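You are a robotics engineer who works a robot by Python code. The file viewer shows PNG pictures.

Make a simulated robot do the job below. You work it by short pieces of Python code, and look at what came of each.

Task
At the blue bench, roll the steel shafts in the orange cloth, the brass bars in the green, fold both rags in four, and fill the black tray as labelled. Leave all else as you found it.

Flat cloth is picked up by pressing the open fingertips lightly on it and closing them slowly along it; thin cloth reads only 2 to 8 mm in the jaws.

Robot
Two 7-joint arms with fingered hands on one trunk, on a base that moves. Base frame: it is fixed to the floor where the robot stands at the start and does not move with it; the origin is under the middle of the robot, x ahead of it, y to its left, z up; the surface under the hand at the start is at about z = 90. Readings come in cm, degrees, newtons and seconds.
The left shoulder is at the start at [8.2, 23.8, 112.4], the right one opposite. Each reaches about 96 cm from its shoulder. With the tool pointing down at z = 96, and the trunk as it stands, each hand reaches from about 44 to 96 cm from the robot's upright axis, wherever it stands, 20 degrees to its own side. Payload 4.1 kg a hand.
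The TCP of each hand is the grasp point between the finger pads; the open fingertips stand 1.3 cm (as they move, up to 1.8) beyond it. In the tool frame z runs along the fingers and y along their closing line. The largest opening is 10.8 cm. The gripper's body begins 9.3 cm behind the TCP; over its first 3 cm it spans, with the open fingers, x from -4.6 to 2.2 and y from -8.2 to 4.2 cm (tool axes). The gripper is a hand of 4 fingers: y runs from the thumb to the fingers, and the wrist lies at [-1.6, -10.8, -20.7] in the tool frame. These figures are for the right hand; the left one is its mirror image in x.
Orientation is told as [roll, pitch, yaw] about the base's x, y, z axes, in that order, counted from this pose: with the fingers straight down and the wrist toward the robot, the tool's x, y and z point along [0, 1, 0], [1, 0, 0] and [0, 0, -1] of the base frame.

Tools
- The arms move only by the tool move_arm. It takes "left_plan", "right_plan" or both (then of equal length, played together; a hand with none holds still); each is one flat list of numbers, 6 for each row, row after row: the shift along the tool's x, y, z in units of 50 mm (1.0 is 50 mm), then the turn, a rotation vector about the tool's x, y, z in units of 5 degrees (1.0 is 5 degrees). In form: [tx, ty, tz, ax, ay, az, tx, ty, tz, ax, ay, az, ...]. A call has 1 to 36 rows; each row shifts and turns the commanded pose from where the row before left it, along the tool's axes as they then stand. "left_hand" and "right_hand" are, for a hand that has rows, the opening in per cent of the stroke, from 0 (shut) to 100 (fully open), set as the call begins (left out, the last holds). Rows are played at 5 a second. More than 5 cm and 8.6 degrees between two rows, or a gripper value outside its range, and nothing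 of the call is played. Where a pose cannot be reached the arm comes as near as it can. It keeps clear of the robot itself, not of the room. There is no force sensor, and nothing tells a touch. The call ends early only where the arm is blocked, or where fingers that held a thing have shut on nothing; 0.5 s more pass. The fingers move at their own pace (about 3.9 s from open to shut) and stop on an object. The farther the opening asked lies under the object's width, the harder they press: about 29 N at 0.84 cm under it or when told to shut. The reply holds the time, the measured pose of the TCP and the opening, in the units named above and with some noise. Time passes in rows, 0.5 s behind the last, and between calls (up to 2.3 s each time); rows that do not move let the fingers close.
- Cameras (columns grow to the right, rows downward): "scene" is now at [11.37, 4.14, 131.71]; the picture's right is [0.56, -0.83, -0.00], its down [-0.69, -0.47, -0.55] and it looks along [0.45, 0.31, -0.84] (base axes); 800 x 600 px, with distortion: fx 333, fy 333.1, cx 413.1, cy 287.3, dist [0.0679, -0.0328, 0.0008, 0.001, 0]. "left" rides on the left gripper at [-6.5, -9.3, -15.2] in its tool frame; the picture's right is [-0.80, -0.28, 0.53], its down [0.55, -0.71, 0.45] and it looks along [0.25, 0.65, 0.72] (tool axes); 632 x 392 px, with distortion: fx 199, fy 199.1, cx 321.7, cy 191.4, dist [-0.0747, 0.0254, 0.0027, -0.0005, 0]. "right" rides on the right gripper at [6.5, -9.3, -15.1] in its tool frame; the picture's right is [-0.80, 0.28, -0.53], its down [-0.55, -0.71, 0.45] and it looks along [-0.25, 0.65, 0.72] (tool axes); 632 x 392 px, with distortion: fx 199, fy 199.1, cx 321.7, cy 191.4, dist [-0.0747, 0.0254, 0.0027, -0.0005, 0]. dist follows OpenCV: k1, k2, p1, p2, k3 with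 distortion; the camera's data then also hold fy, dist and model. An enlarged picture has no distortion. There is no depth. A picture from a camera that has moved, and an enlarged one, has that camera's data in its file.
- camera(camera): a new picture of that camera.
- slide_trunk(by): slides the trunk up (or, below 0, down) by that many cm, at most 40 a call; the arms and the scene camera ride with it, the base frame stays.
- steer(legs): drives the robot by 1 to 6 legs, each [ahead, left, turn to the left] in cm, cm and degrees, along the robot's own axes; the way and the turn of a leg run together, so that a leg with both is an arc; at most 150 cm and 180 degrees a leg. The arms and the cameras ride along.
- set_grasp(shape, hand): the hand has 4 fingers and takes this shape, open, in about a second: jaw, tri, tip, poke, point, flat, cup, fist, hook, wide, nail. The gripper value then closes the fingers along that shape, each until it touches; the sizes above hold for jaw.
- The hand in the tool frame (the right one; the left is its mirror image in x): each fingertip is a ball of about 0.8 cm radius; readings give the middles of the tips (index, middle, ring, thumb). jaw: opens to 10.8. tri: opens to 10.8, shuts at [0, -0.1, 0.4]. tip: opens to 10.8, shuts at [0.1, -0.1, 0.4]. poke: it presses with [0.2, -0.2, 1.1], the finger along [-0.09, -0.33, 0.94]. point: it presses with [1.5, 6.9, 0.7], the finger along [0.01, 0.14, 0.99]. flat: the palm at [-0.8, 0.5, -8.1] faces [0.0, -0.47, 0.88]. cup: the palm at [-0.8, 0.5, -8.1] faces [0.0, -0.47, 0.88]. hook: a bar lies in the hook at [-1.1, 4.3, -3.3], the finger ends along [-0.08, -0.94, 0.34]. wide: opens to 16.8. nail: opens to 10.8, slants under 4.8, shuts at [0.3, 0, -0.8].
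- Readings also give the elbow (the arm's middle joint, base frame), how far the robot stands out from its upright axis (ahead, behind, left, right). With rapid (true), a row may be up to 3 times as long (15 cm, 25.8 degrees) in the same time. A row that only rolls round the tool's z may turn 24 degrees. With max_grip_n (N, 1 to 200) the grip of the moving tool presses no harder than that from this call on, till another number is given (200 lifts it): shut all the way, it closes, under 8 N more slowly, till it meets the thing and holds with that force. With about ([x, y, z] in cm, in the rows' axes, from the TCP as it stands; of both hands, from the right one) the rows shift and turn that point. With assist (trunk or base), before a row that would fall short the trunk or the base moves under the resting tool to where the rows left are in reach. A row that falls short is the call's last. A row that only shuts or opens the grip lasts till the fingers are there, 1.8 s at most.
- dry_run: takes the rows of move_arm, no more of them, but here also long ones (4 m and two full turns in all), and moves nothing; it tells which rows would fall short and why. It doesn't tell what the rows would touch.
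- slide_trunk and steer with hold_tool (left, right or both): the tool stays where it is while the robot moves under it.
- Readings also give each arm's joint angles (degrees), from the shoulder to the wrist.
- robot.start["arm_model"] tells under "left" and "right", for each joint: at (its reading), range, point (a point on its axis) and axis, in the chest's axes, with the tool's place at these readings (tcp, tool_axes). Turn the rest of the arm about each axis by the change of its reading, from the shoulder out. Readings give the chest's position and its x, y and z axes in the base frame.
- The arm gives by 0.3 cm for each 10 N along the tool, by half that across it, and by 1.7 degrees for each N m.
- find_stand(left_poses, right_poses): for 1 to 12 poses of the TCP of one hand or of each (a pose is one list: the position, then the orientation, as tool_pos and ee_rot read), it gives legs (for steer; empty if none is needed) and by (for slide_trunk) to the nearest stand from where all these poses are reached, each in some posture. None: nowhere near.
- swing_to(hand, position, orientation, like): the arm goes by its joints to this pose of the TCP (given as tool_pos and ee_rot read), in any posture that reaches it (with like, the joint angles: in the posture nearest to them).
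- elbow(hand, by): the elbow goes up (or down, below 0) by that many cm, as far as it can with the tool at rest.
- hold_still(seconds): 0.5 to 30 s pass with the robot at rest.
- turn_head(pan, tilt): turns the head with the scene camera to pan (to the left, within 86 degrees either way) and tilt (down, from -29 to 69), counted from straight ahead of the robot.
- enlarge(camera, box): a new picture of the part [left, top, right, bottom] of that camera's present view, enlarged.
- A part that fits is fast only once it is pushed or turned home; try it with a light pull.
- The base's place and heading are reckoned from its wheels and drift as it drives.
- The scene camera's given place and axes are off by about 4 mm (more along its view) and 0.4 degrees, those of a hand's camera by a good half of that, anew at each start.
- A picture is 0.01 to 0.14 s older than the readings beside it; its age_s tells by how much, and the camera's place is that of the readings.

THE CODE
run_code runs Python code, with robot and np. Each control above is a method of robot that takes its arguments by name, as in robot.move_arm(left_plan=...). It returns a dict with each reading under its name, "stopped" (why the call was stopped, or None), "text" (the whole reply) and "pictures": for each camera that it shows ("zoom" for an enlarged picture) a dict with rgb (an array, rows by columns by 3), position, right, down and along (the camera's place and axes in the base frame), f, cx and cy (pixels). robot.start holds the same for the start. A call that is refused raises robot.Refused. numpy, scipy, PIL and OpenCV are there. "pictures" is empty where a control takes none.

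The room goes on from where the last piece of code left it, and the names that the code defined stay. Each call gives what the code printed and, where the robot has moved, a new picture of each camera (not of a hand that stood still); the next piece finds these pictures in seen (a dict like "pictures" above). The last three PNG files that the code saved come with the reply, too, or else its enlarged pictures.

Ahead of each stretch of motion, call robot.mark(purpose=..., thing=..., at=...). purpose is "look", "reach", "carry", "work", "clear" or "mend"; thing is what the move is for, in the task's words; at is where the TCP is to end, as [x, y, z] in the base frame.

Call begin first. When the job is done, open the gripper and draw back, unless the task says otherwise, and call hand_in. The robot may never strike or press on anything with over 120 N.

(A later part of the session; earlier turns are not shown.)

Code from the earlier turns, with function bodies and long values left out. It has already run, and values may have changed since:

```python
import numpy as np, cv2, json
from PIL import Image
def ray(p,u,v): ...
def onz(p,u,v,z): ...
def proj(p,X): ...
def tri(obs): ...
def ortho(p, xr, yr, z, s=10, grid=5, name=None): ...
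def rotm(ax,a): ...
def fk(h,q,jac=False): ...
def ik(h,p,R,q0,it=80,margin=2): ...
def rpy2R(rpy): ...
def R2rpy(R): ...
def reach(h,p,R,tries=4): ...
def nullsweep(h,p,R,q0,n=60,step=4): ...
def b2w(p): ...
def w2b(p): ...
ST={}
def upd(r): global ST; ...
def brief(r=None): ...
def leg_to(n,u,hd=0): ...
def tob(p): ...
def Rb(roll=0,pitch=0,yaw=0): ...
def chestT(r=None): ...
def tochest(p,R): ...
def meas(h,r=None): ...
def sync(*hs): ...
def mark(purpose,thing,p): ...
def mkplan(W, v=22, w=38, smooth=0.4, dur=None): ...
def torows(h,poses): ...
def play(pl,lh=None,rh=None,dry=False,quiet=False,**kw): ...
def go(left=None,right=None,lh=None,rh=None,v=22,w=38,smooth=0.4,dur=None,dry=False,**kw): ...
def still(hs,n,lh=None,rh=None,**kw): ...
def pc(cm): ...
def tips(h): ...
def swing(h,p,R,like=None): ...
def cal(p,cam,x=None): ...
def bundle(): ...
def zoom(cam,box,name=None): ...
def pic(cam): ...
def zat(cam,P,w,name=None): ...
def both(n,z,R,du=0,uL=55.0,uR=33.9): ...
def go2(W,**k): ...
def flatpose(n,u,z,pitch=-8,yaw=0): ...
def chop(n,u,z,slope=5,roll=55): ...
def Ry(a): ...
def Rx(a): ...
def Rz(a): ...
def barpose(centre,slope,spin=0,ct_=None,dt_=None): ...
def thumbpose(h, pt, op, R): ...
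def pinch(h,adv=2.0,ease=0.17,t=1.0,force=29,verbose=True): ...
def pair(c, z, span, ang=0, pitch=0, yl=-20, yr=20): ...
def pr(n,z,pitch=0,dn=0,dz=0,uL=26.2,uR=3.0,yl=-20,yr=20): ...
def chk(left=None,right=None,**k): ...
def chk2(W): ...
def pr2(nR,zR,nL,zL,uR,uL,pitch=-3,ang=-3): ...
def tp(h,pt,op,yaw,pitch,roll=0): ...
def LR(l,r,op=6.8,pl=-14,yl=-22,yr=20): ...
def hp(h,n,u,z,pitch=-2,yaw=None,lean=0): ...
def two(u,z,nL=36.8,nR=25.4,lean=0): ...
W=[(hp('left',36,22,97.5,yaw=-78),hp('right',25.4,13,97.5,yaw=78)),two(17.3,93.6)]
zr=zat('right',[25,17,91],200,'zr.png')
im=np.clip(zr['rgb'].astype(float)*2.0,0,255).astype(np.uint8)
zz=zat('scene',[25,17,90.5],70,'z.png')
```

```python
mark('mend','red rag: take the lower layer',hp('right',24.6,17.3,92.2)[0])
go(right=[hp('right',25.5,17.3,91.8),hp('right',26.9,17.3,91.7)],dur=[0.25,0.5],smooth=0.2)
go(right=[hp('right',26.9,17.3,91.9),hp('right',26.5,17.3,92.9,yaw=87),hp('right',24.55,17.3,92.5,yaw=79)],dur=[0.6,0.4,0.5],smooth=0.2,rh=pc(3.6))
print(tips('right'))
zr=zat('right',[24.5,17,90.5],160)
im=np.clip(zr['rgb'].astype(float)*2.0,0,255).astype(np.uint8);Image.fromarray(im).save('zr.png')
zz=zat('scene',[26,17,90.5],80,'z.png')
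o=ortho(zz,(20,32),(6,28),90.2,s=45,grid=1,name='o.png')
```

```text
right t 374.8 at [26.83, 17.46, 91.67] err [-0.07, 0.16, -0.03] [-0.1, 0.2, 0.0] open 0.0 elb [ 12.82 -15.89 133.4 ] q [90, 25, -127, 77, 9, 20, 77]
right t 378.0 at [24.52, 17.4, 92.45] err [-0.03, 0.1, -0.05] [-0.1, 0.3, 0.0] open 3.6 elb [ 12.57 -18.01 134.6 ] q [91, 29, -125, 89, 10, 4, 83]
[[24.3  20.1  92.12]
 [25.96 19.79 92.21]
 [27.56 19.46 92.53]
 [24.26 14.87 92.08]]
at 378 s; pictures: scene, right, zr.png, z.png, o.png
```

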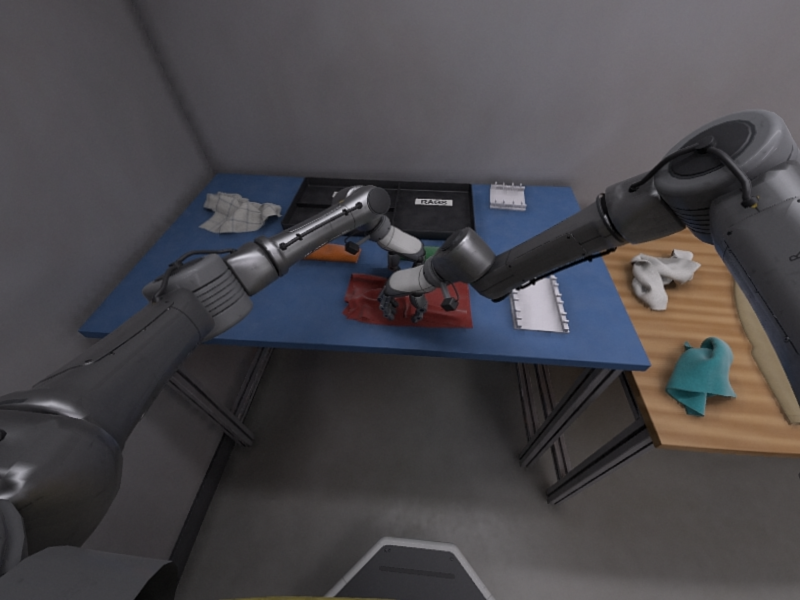

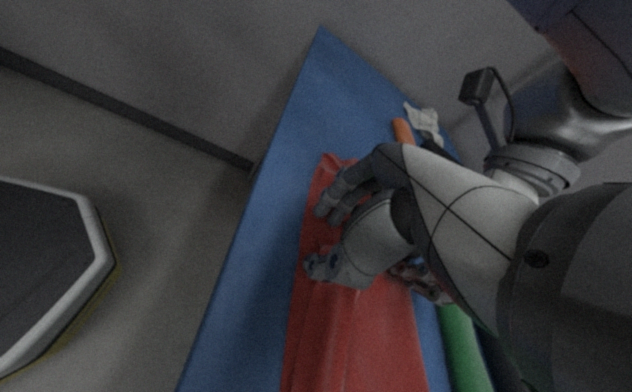

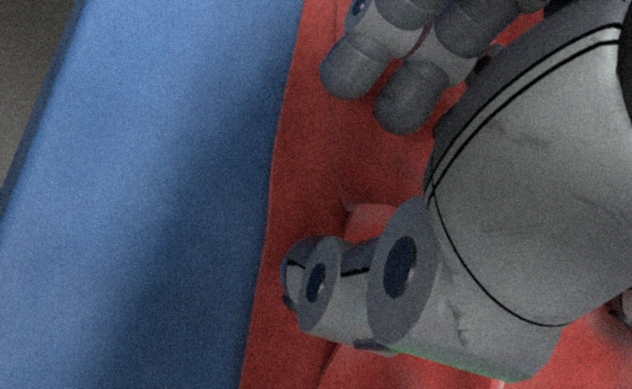

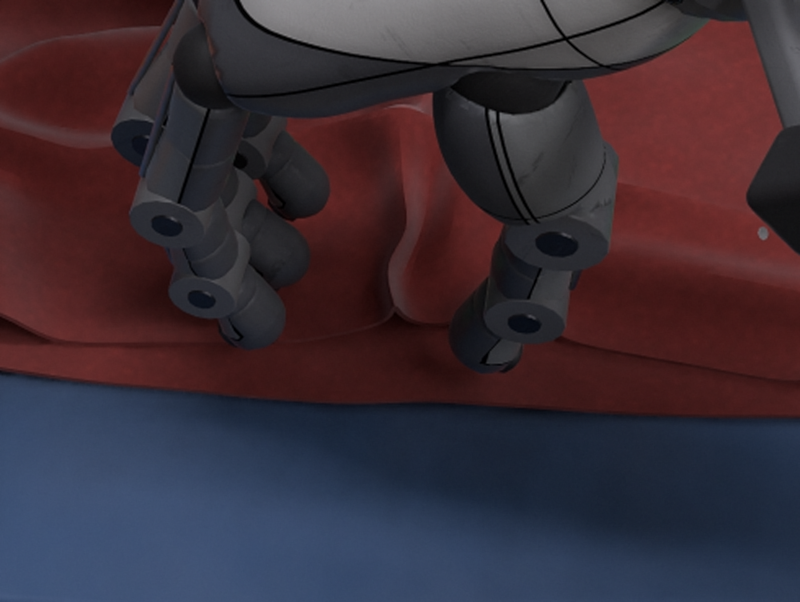

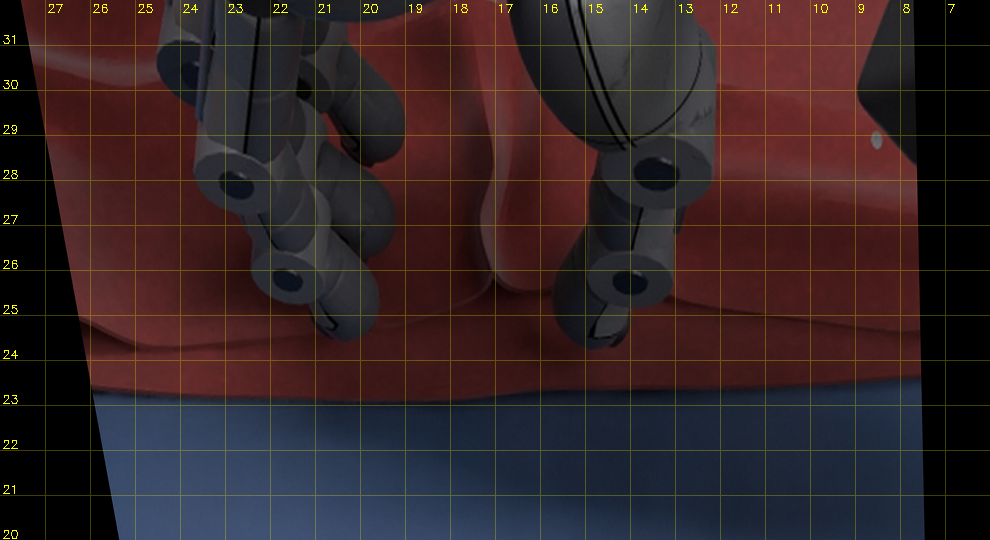

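```python
go(right=[hp('right',24.62,17.2,91.12,yaw=81)],dur=[0.4],smooth=0.2)
print(tips('right'))
go(right=[hp('right',24.75,17.2,91.12,yaw=81),hp('right',24.8,17.2,91.3,yaw=81),(None,None)],dur=[1.0,0.3,0.5],smooth=0.2,rh=0)
print(ST['right_fingertips'])
zr=zat('right',[24.5,17,90.5],160)
im=np.clip(zr['rgb'].astype(float)*2.0,0,255).astype(np.uint8);Image.fromarray(im).save('zr.png')
zz=zat('scene',[26,17,90.5],80,'zz.png')
z=zat('scene',[30,18,91],170,'z.png')
```

```text
right t 379.1 at [24.52, 17.31, 91.41] err [-0.1, 0.11, 0.29] [-0.4, -0.0, 0.1] open 3.71 elb [ 12.56 -17.7  133.7 ] q [90, 28, -125, 87, 9, 6, 81]
[[24.2  19.99 91.06]
 [25.87 19.75 91.16]
 [27.48 19.47 91.5 ]
 [24.35 14.76 91.05]]
right t 383.7 at [24.71, 17.32, 91.32] err [-0.09, 0.12, 0.02] [-0.2, -0.1, 0.2] open 0.0 elb [ 12.63 -17.82 133.5 ] q [89, 28, -125, 87, 9, 6, 81]
[[0.88, -0.02, 0.35], [-1.07, -0.2, 0.28], [-2.65, -0.03, -0.04], [0.18, -0.73, 0.12]]
at 384 s; pictures: scene, right, zr.png, zz.png, z.png
```

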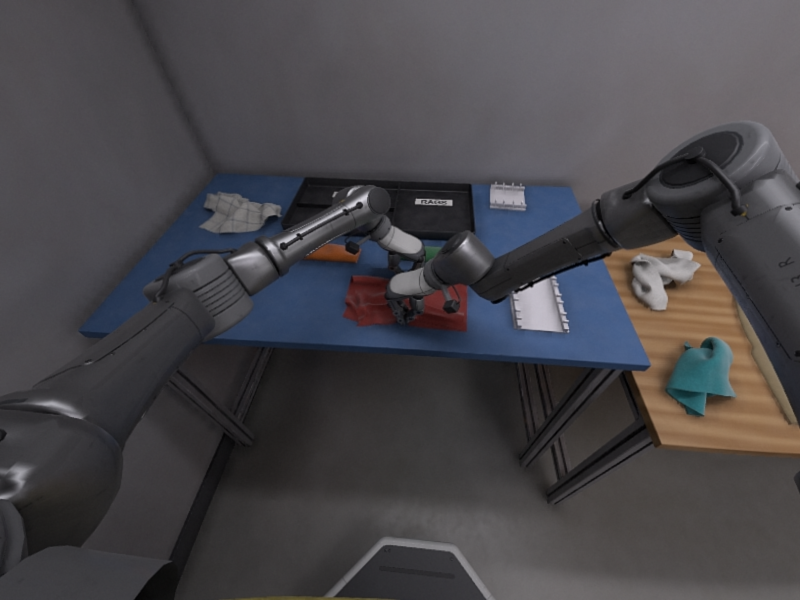

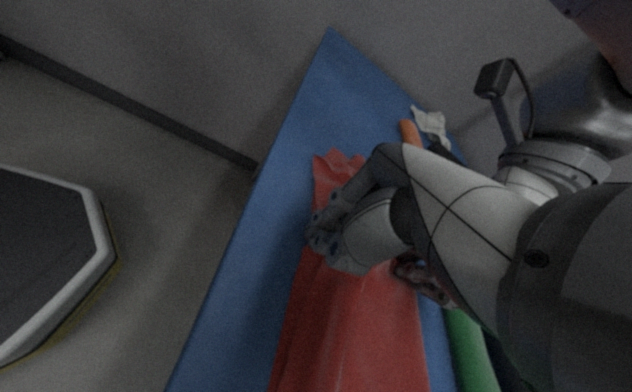

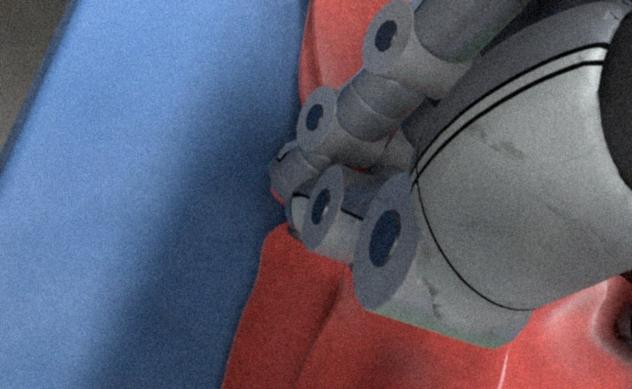

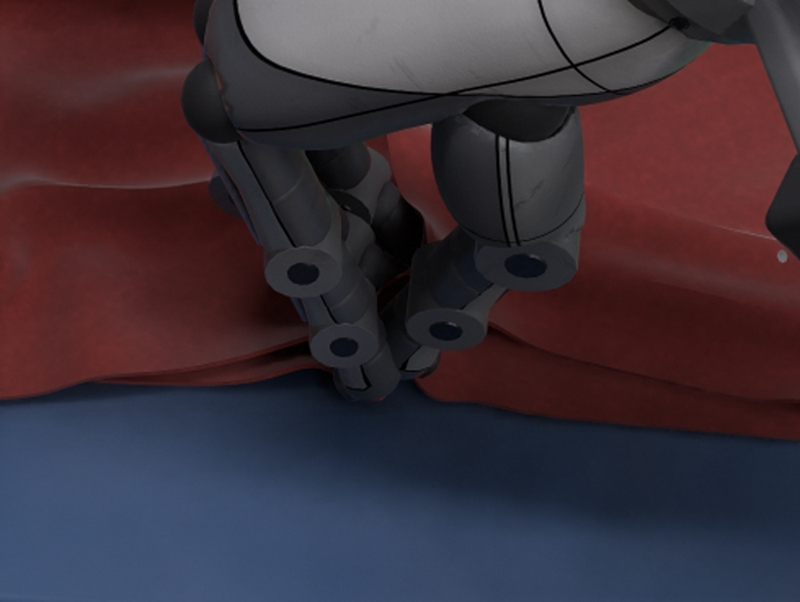

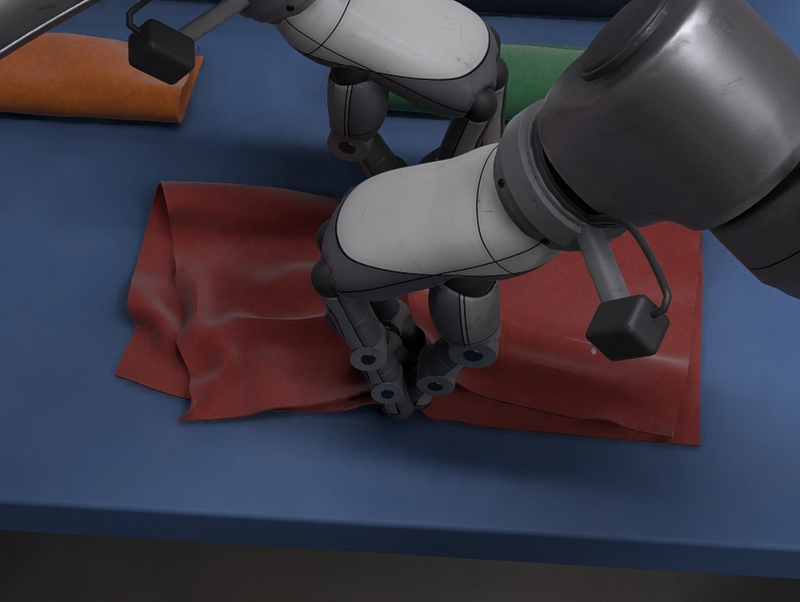

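```python
def two2(u,z,lean=0,nL=37.2,nR=24.4): return hp('left',nL,u,z,lean=lean),hp('right',nR,u,z,yaw=83,lean=lean)
W=[two2(17.0,94,nL=36.9,nR=24.7),two2(14.5,100)]
chk2(W+[two2(5,108.5)])
mark('work','red rag: second fold',two2(5,108.5)[0][0])
go2(W,v=9)
zr=zat('right',[27,15,95],260)
im=np.clip(zr['rgb'].astype(float)*1.6,0,255).astype(np.uint8);Image.fromarray(im).save('zr.png')
z=zat('scene',[28,16,94],170,'z.png')
```

```text
left t 385.8 at [37.19, 14.46, 99.96] err [-0.01, -0.04, -0.04] [-0.1, 0.1, -0.1] open 0.0 elb [  8.8   43.88 119.8 ] q [62, 28, -48, 72, 90, -71, -47]
right t 385.8 at [24.4, 14.58, 99.87] err [0.0, 0.08, -0.13] [-0.2, 0.0, -0.2] open 0.0 elb [ 11.4  -20.37 141.7 ] q [100, 35, -128, 96, 9, 10, 83]
at 387 s; pictures: scene, right, left, zr.png, z.png
```

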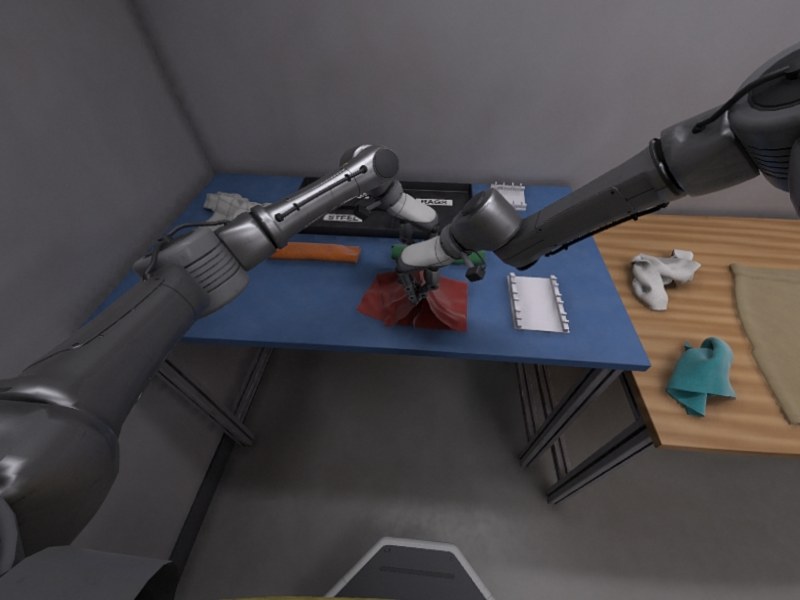

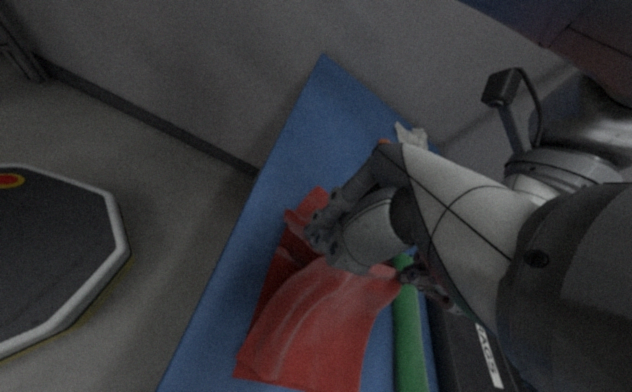

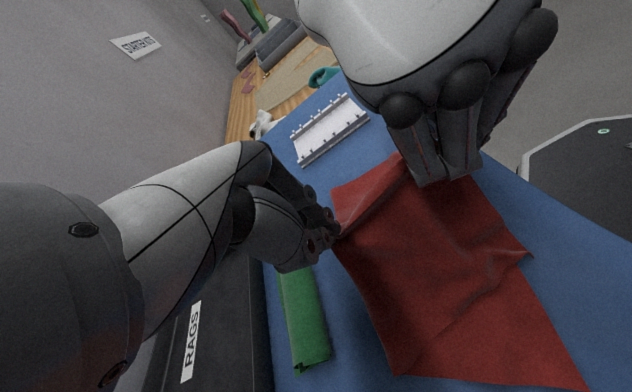

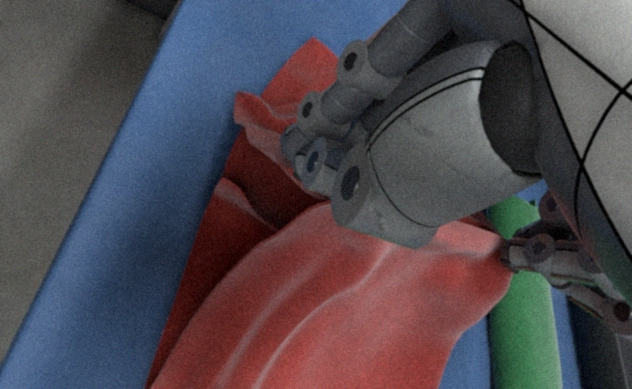

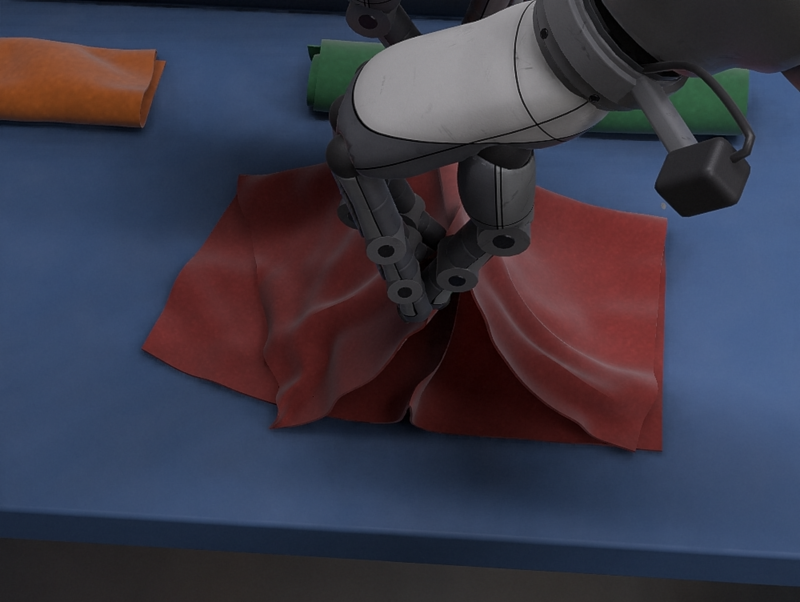

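```python
zz=zat('scene',[25,16,92],70)
Image.fromarray(np.clip(zz['rgb'].astype(float)*1.7,0,255).astype(np.uint8)).save('zz.png')
zr=zat('right',[25,16,92],110)
Image.fromarray(np.clip(zr['rgb'].astype(float)*2.2,0,255).astype(np.uint8)).save('zr.png')
zl=zat('left',[30,20,93],300,'zl.png')
print(ST['right_fingertips'],tips('right'))
```

```text
[[0.88, 0.15, 0.47], [-1.11, -0.31, 0.29], [-2.65, -0.03, -0.04], [0.14, -0.51, -0.02]] [[23.55 14.85 99.4 ]
 [25.47 14.14 99.57]
 [27.03 14.21 99.91]
 [24.2  14.09 99.87]]
at 388 s; pictures: zz.png, zr.png, zl.png
```

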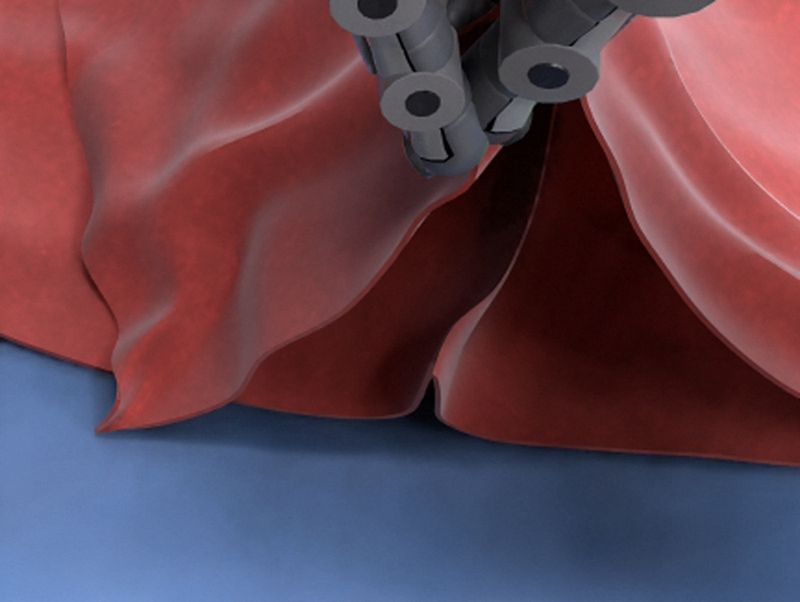

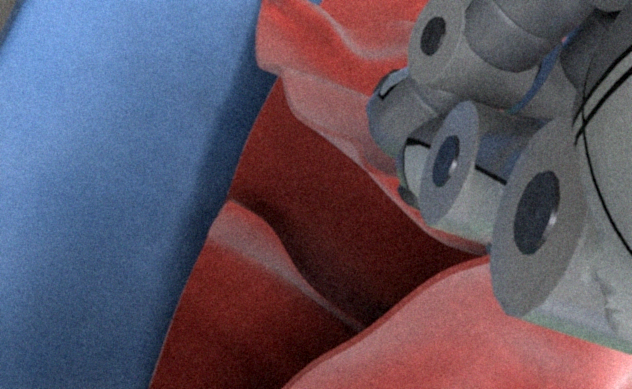

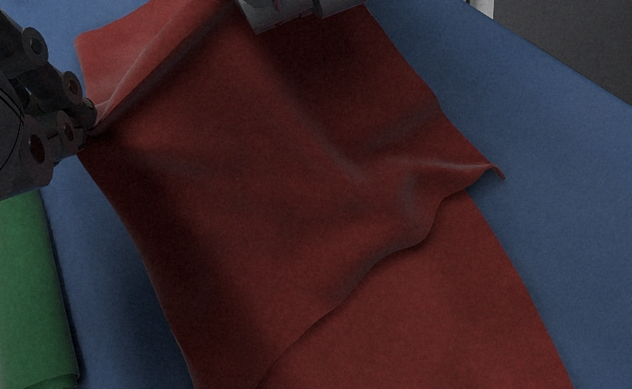

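```python
print(tri([(zz,434,377),(zr,231,200)]))
c1=[(434,377),(436,350),(448,327),(470,308),(495,287),(515,258),(532,215),(545,165),(552,110)]
c2=np.array([(231,200),(250,210),(270,225),(285,250),(305,282),(330,305),(360,328)],float)
tt=np.linspace(0,len(c2)-1,80);c2d=np.stack([np.interp(tt,range(len(c2)),c2[:,j]) for j in(0,1)],1)
for q in c1:
    rs=[tri([(zz,*q),(zr,*w)]) for w in c2d];k=int(np.argmin([r[1][0] for r in rs]));print(q,k,rs[k])
for q in [(240,403),(330,417),(405,417),(450,428),(520,443),(790,464)]: print(onz(zz,*q,90.1))
print(ST['left_fingertips'])
```

```text
(array([23.1 , 15.01, 92.16]), [0.03, 0.03])
(434, 377) 3 (array([23.23, 15.03, 92.01]), [0.0, 0.0])
(436, 350) 26 (array([24.31, 15.09, 91.44]), [0.0, 0.0])
(448, 327) 59 (array([26.93, 15.06, 88.7 ]), [0.0, 0.0])
(470, 308) 61 (array([26.55, 14.58, 89.92]), [0.0, 0.0])
(495, 287) 63 (array([26.1 , 14.04, 91.29]), [0.0, 0.0])
(515, 258) 73 (array([26.48, 13.66, 91.81]), [0.0, 0.0])
(532, 215) 79 (array([26.39, 13.23, 93.15]), [0.17, 0.17])
(545, 165) 79 (array([25.69, 12.77, 95.24]), [0.5, 0.5])
(552, 110) 79 (array([25.05, 12.4 , 97.27]), [0.88, 0.88])
[23.62 19.02 90.1 ]
[23.44 17.17 90.1 ]
[23.57 15.65 90.1 ]
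[23.38 14.73 90.1 ]
[23.13 13.29 90.1 ]
[23.09  7.87 90.1 ]
[[-1.02, 0.29, 0.38], [1.1, -0.69, -0.04], [2.74, 0.01, 0.0], [-0.18, -0.41, 0.04]]
at 388 s; pictures: none, as the robot has not moved
```

```python
W=[(hp('left',37.3,14.3,101.6),hp('right',26.8,14.2,95.6,yaw=86))]
chk2(W)
mark('mend','red rag: take both layers',W[0][1][0])
go2(W,dur=[1.0])
zz=zat('scene',[26,15,93],90)
Image.fromarray(np.clip(zz['rgb'].astype(float)*1.7,0,255).astype(np.uint8)).save('zz.png')
zr=zat('right',[25,15,92],170)
Image.fromarray(np.clip(zr['rgb'].astype(float)*2.2,0,255).astype(np.uint8)).save('zr.png')
```

```text
left t 390.2 at [37.31, 14.21, 101.51] err [0.01, -0.09, -0.09] [-0.1, 0.0, -0.1] open 0.0 elb [  9.09  43.79 120.5 ] q [63, 29, -47, 73, 91, -72, -46]
right t 390.2 at [26.77, 14.34, 95.49] err [-0.03, 0.14, -0.11] [-0.3, 0.2, -0.2] open 0.0 elb [ 12.2  -19.16 137.4 ] q [94, 32, -128, 86, 9, 16, 79]
at 391 s; pictures: scene, right, left, zz.png, zr.png
```

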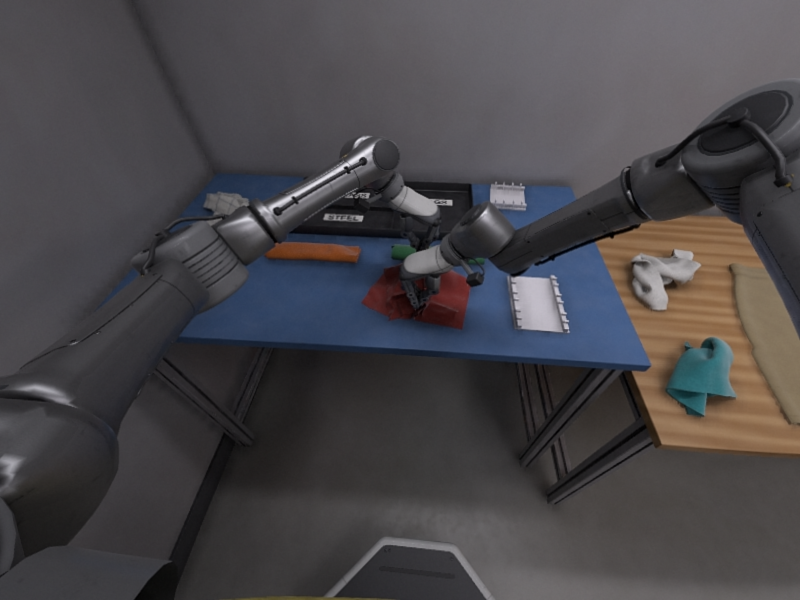

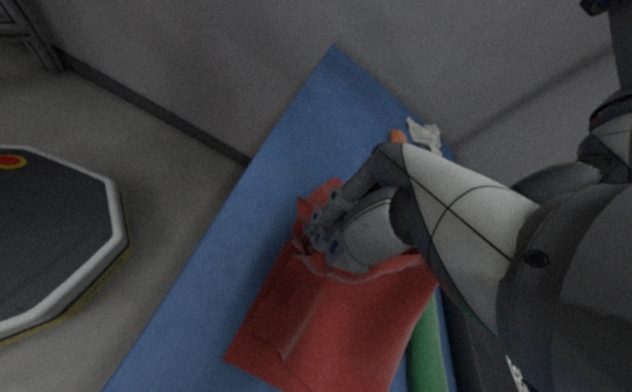

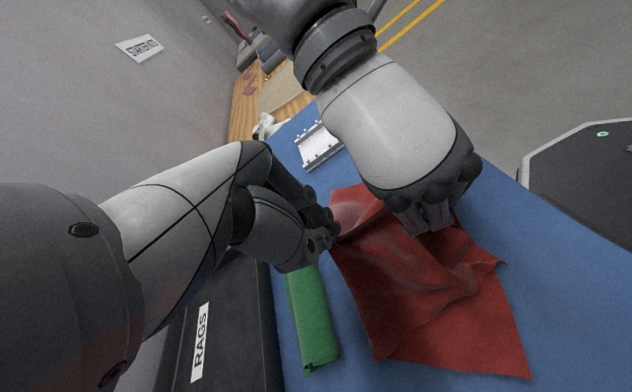

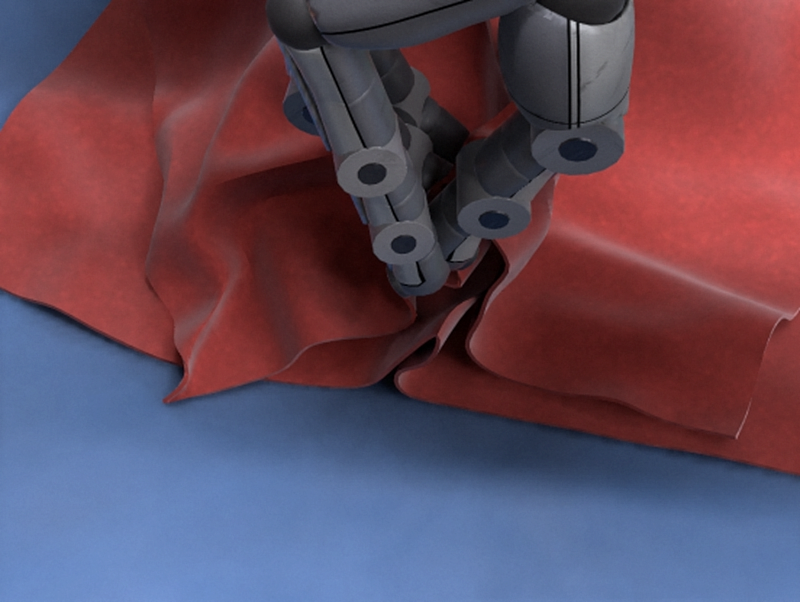

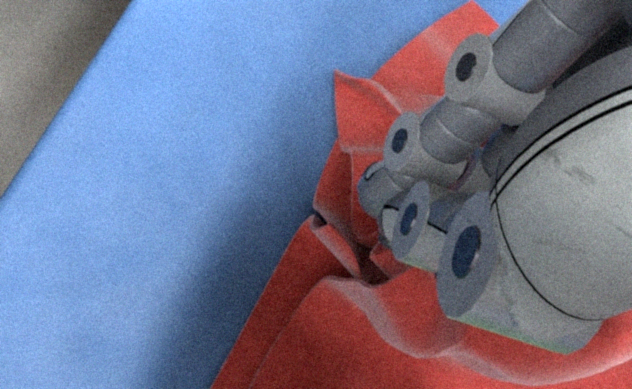

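```python
W=[(hp('left',37.3,14.3,101.6),hp('right',25.9,15.0,95.4,yaw=88))]
go2(W,dur=[0.4],smooth=0.2)
W=[(hp('left',37.3,14.3,101.6),hp('right',25.9,15.0,95.5,yaw=88)),(hp('left',37.3,14.3,102.2),hp('right',24.6,14.8,97.8,yaw=88)),(hp('left',37.3,14.3,103.4),hp('right',22.8,14.3,99,yaw=90))]
chk2(W)
go2(W,dur=[0.6,0.5,0.5],rh=pc(3.0),smooth=0.3)
zz=zat('scene',[27,15,93],110)
Image.fromarray(np.clip(zz['rgb'].astype(float)*1.7,0,255).astype(np.uint8)).save('zz.png')
zr=zat('right',[27,15,93],200)
Image.fromarray(np.clip(zr['rgb'].astype(float)*2.0,0,255).astype(np.uint8)).save('zr.png')
```

```text
left t 391.6 at [37.3, 14.22, 101.49] err [0.0, -0.08, -0.11] [-0.1, 0.0, -0.1] open 0.0 elb [  9.09  43.79 120.5 ] q [63, 29, -47, 73, 91, -72, -46]
right t 391.6 at [25.94, 15.09, 95.3] err [0.04, 0.09, -0.1] [-0.3, 0.2, -0.3] open 0.0 elb [ 12.35 -18.68 137.3 ] q [94, 31, -128, 86, 9, 16, 78]
left t 394.7 at [37.24, 14.22, 103.35] err [-0.06, -0.08, -0.05] [-0.1, 0.0, -0.1] open 0.0 elb [  9.37  44.34 121.7 ] q [65, 30, -48, 74, 92, -72, -44]
right t 394.7 at [22.76, 14.35, 98.9] err [-0.04, 0.05, -0.1] [-0.2, 0.1, -0.1] open 3.13 elb [ 11.59 -20.43 140.9 ] q [99, 35, -128, 96, 7, 14, 79]
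at 395 s; pictures: scene, right, left, zz.png, zr.png
```

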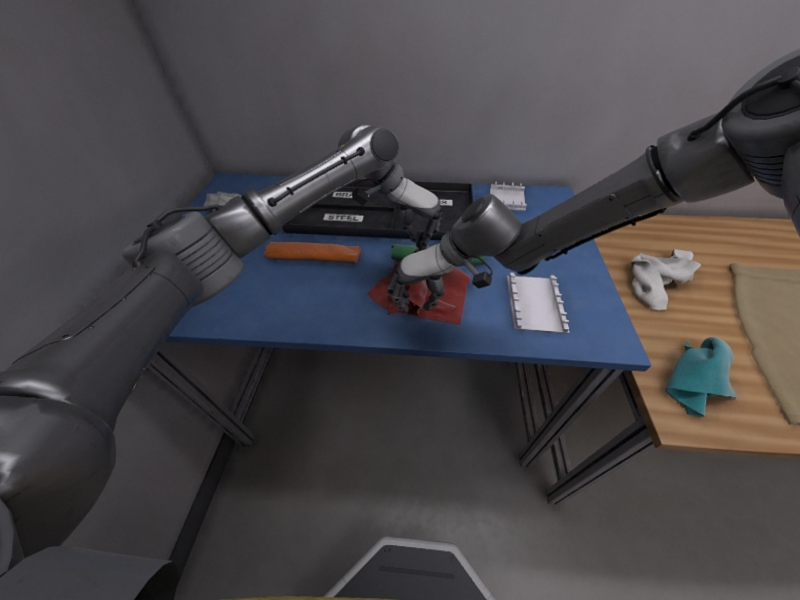

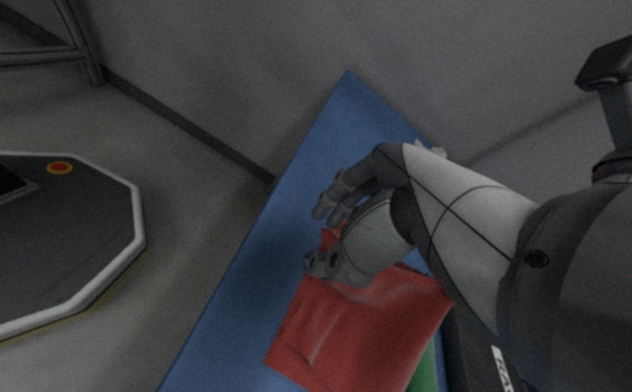

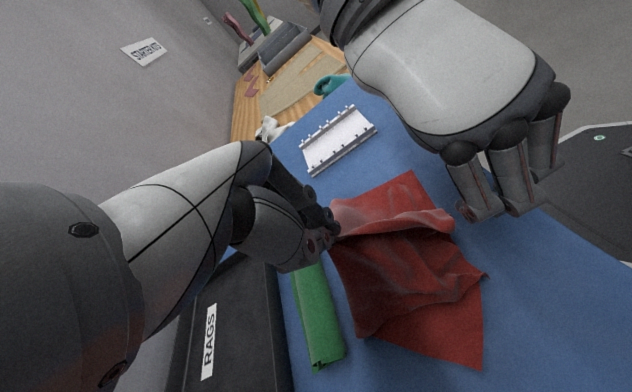

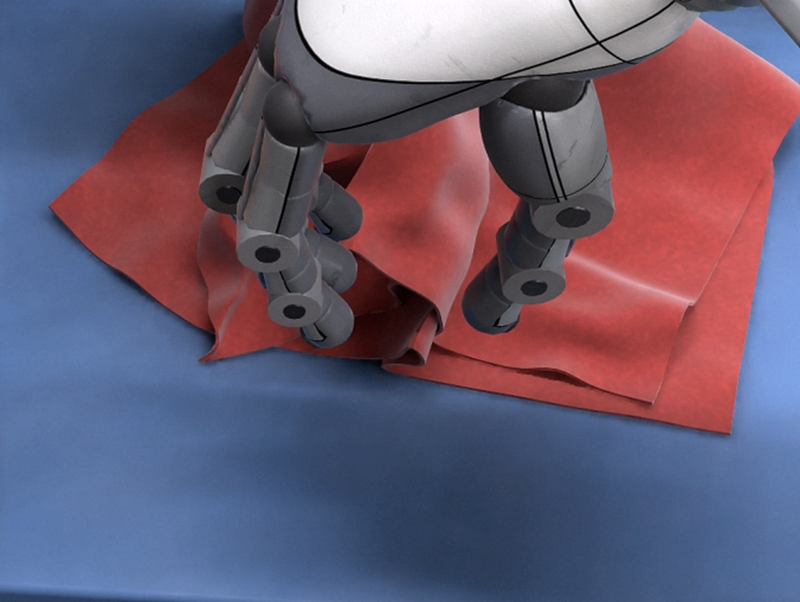

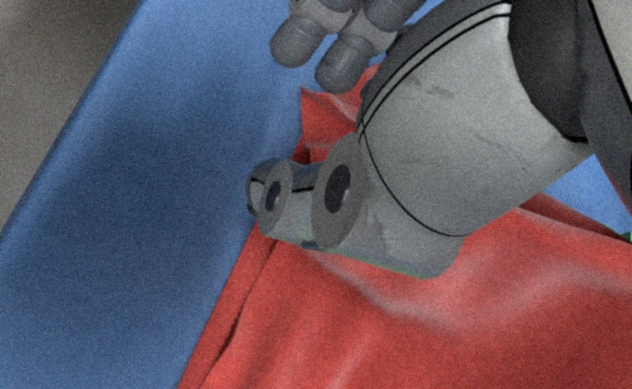

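```python
zl=zat('left',[29,16,93],190)
Image.fromarray(np.clip(zl['rgb'].astype(float)*2.0,0,255).astype(np.uint8)).save('zl.png')
zz=zat('scene',[26,15,92],55)
Image.fromarray(np.clip(zz['rgb'].astype(float)*1.7,0,255).astype(np.uint8)).save('zz.png')
```

```text
at 395 s; pictures: zl.png, zz.png
```

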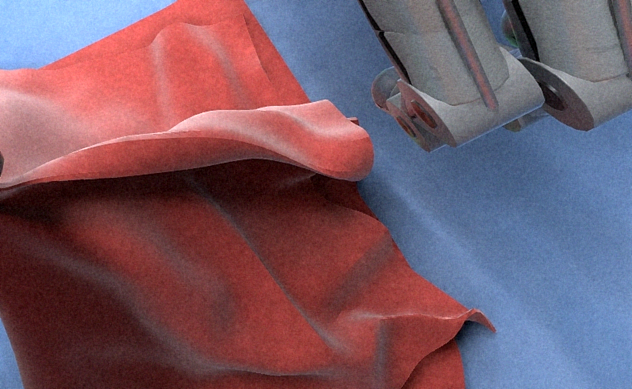

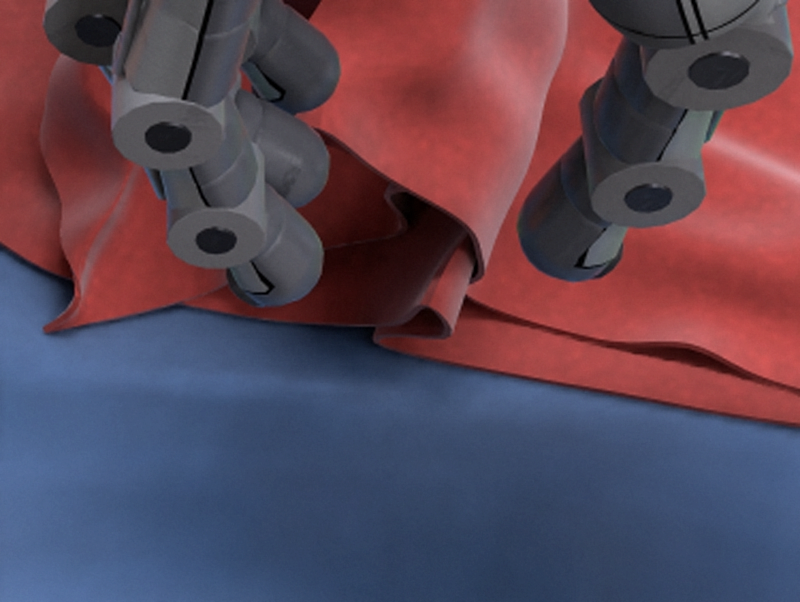

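```python
def ht(n,u,z,tilt,yaw=90,h='right'):
    return np.array([n,u,z],float),Ry(-tilt)@Rz(yaw)@Rb()
W=[(hp('left',37.0,14.3,108),ht(22.5,14,101,20)),(hp('left',36.5,14.3,113.5),ht(23,14,104,45))]
chk2(W)
chk2(W+[(hp('left',36.5,14.3,113.5),ht(33,14,99.5,50)),(hp('left',37,14.3,111),ht(25,14,110,5))])
mark('mend','red rag: let it hang straight',W[-1][0][0])
go2(W,v=9)
z=zat('scene',[33,14,102],170)
Image.fromarray(np.clip(z['rgb'].astype(float)*1.5,0,255).astype(np.uint8)).save('z.png')
zr=zat('right',[35,14,100],260)
Image.fromarray(np.clip(zr['rgb'].astype(float)*2.0,0,255).astype(np.uint8)).save('zr.png')
zl=zat('left',[35,14,102],260)
Image.fromarray(np.clip(zl['rgb'].astype(float)*2.0,0,255).astype(np.uint8)).save('zl.png')
```

```text
left t 396.8 at [36.46, 14.24, 113.44] err [-0.04, -0.06, -0.06] [-0.1, 0.0, -0.1] open 0.0 elb [ 10.23  45.43 126.4 ] q [71, 34, -44, 79, 96, -78, -37]
right t 396.8 at [23.03, 14.1, 103.89] err [0.03, 0.1, -0.11] [0.0, 0.2, -0.1] open 3.13 elb [ 11.04 -21.52 142.6 ] q [101, 37, -129, 119, -16, -42, 74]
at 399 s; pictures: scene, right, left, z.png, zr.png, zl.png
```

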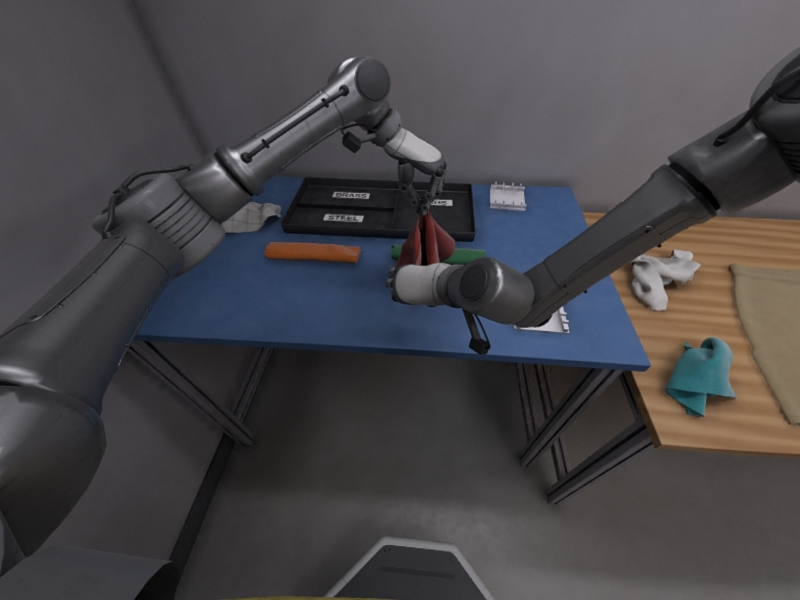

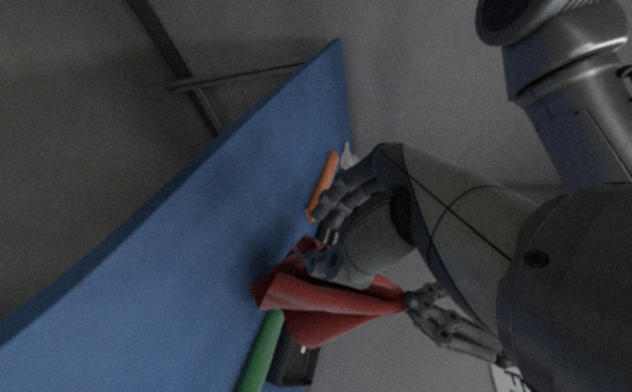

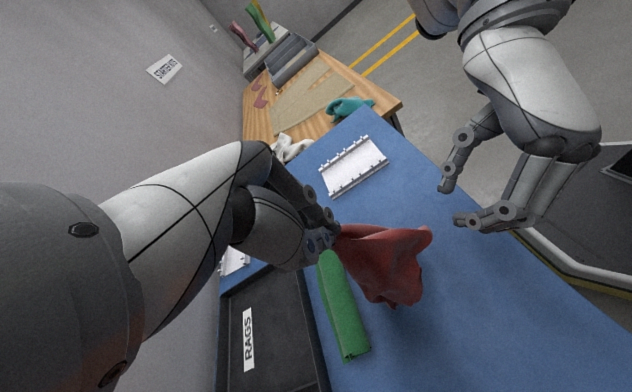

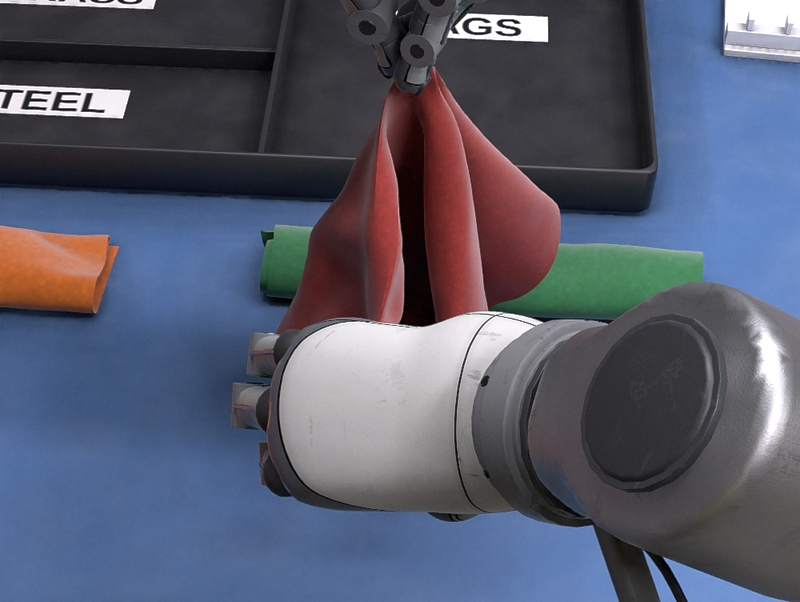

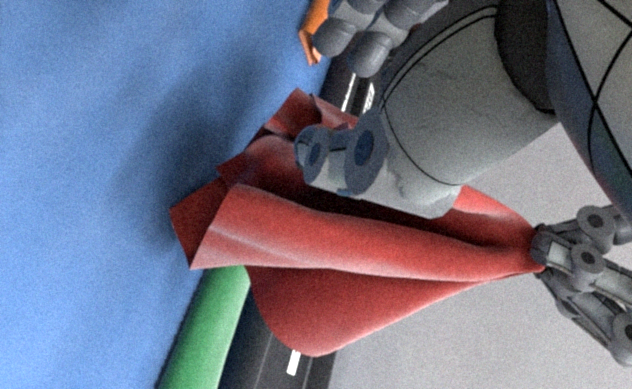

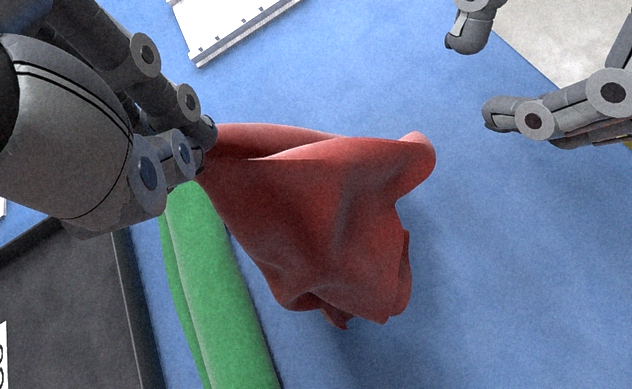

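```python
def br(p,name,g=1.8):
    im=(255*np.clip(p['rgb'].astype(float)*g/255,0,1)**0.85).astype(np.uint8);Image.fromarray(im).save(name);return im
zr=zat('right',[35,14,97],130);br(zr,'zr.png',2.0)
zl=zat('left',[34,17,98],130);br(zl,'zl.png',2.2)
z=zat('scene',[35,14,104],100);br(z,'z.png',1.7)
```

```text
at 399 s; pictures: zr.png, zl.png, z.png
```

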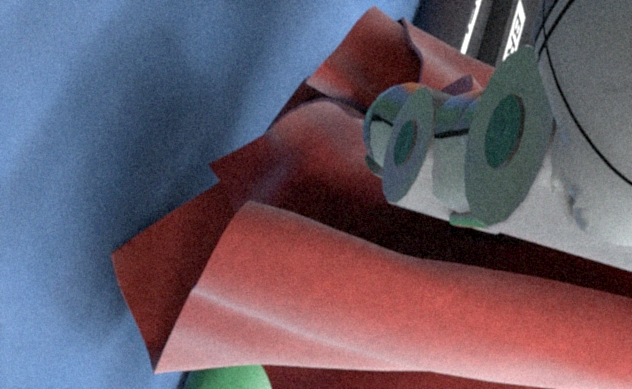

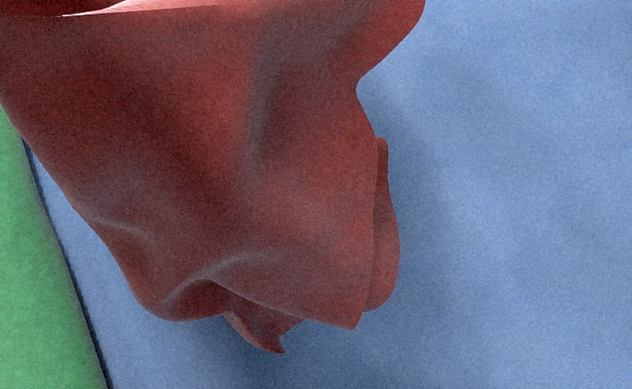

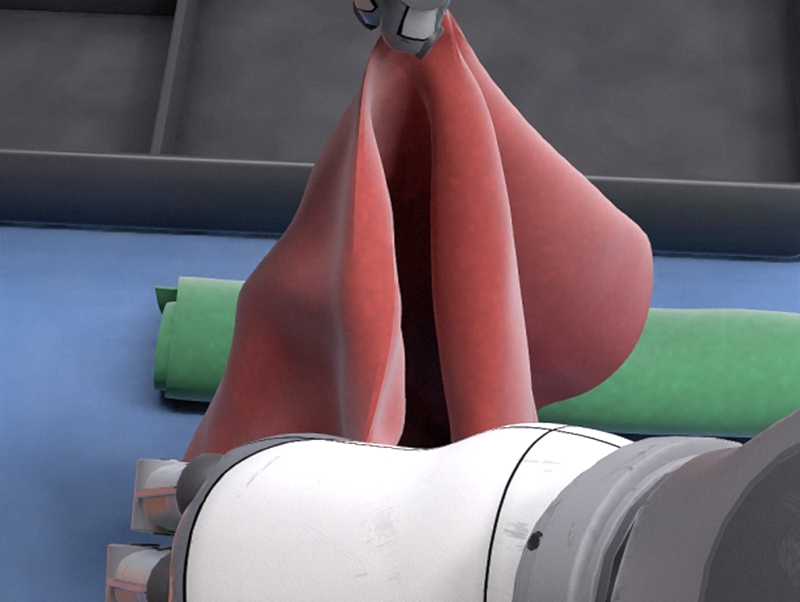

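```python
zr=zat('right',[38,9,102],170);br(zr,'zr.png',1.8)
z=zat('scene',[38,10,104],70);br(z,'z.png',1.7)
for q in [(38,7,100),(38,7,102),(40,7,100)]: print(q,proj(zr,q),proj(z,q))
```

```text
(38, 7, 100) [[251.85 235.09]] [[532.88 456.48]]
(38, 7, 102) [[301.47 252.72]] [[541.63 382.82]]
(40, 7, 100) [[265.14 244.88]] [[533.62 391.77]]
at 399 s; pictures: zr.png, z.png
```

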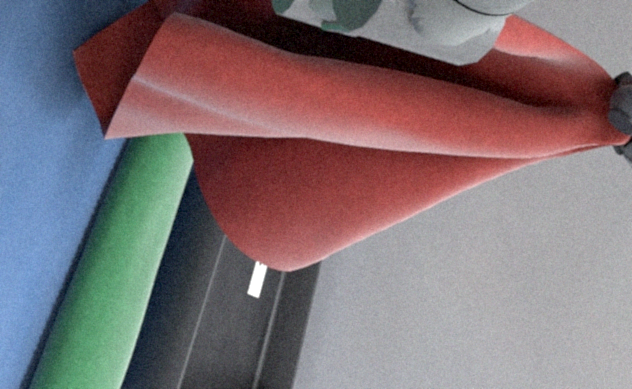

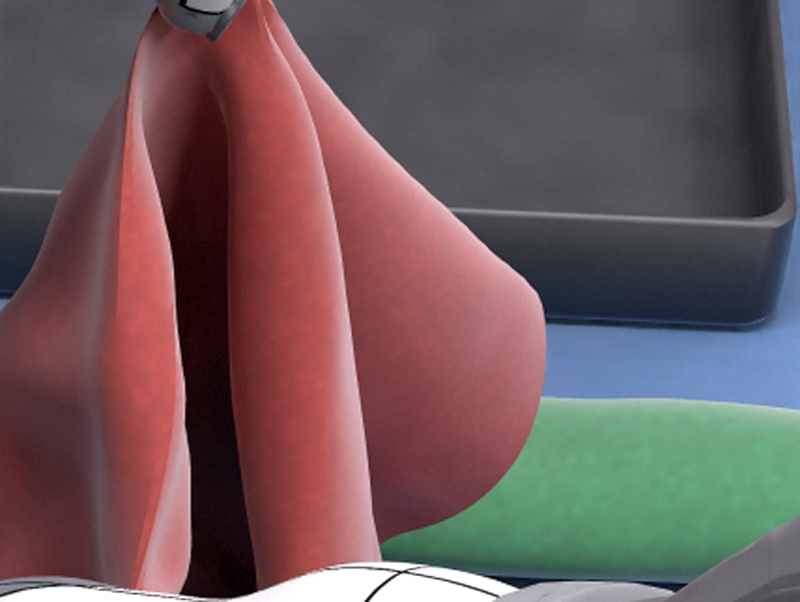

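```python
def curve(pa,c1,pb,c2):
    c2=np.array(c2,float);tt=np.linspace(0,len(c2)-1,120);c2d=np.stack([np.interp(tt,range(len(c2)),c2[:,j]) for j in(0,1)],1)
    for q in c1:
        rs=[tri([(pa,*q),(pb,*w)]) for w in c2d];k=int(np.argmin([r[1][0] for r in rs]));print(q,np.round(c2d[k]),np.round(rs[k][0],1),rs[k][1])
print(tri([(z,540,298),(zr,292,270)]))
curve(z,[(400,158),(470,228),(525,277),(540,298),(546,350),(540,405),(520,455),(470,505),(400,535)],zr,[(540,160),(450,195),(360,240),(320,262),(292,270),(265,267),(240,250),(215,222),(200,190),(192,160),(186,135)])
print('TR',tri([(zr,106,137),(pic('left'),0,0)])[0] if 0 else '')
```

```text
(array([ 42.26,   6.81, 100.68]), [0.14, 0.14])
(400, 158) [449. 195.] [ 38.8  10.2 106.8] [0.03, 0.03]
(470, 228) [381. 229.] [ 39.8   8.7 104.4] [0.0, 0.0]
(525, 277) [329. 257.] [ 40.8   7.4 102.4] [0.01, 0.01]
(540, 298) [317. 263.] [ 40.6   7.1 102. ] [0.0, 0.0]
(546, 350) [322. 261.] [ 38.1   7.  102.8] [0.0, 0.0]
(540, 405) [343. 250.] [ 35.    7.2 104.1] [0.0, 0.0]
(520, 455) [381. 229.] [ 31.7   7.7 105.7] [0.02, 0.02]
(470, 505) [502. 175.] [ 26.7   8.8 109. ] [0.01, 0.01]
(400, 535) [189. 146.] [40.6  9.5 95.2] [0.02, 0.02]
TR
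at 399 s; pictures: none, as the robot has not moved
```

```python
Rg=Rz(13)@Rx(50)@Rb();pd=Rg[:,2];G=np.array([38.2,8.5,101.7])
Lh=hp('left',36.5,14.3,113.5,yaw=-110)
W=[(hp('left',36.5,14.3,113.5,yaw=-100),(np.array([27,2,106.]),Rz(45)@Rx(40)@Ry(-5)@Rb())),(Lh,(G-6*pd,Rg))]
chk2(W+[(Lh,(G,Rg))])
mark('reach','red rag: right end of the crease',G)
go2(W,rh=pc(7))
zr=zat('right',[38.5,8,101.5],220);br(zr,'zr.png',1.8)
z=zat('scene',[37,12,102],120);br(z,'z.png',1.5)
print(tips('right'))
```

```text
left t 404.3 at [36.46, 14.27, 113.42] err [-0.04, -0.03, -0.08] [0.3, 0.2, 0.2] open 0.0 elb [ 11.7   41.08 128.1 ] q [75, 28, -43, 64, 103, -91, -60]
right t 404.3 at [39.2, 4.13, 105.55] err [-0.04, 0.11, -0.01] [-0.3, 0.0, 0.2] open 7.04 elb [  7.24 -32.9  133.1 ] q [80, 51, -107, 86, 38, 10, 115]
[[ 43.05   5.94 105.96]
 [ 43.51   4.75 104.59]
 [ 43.75   3.48 103.38]
 [ 35.02   3.05 104.87]]
at 405 s; pictures: scene, right, left, zr.png, z.png
```

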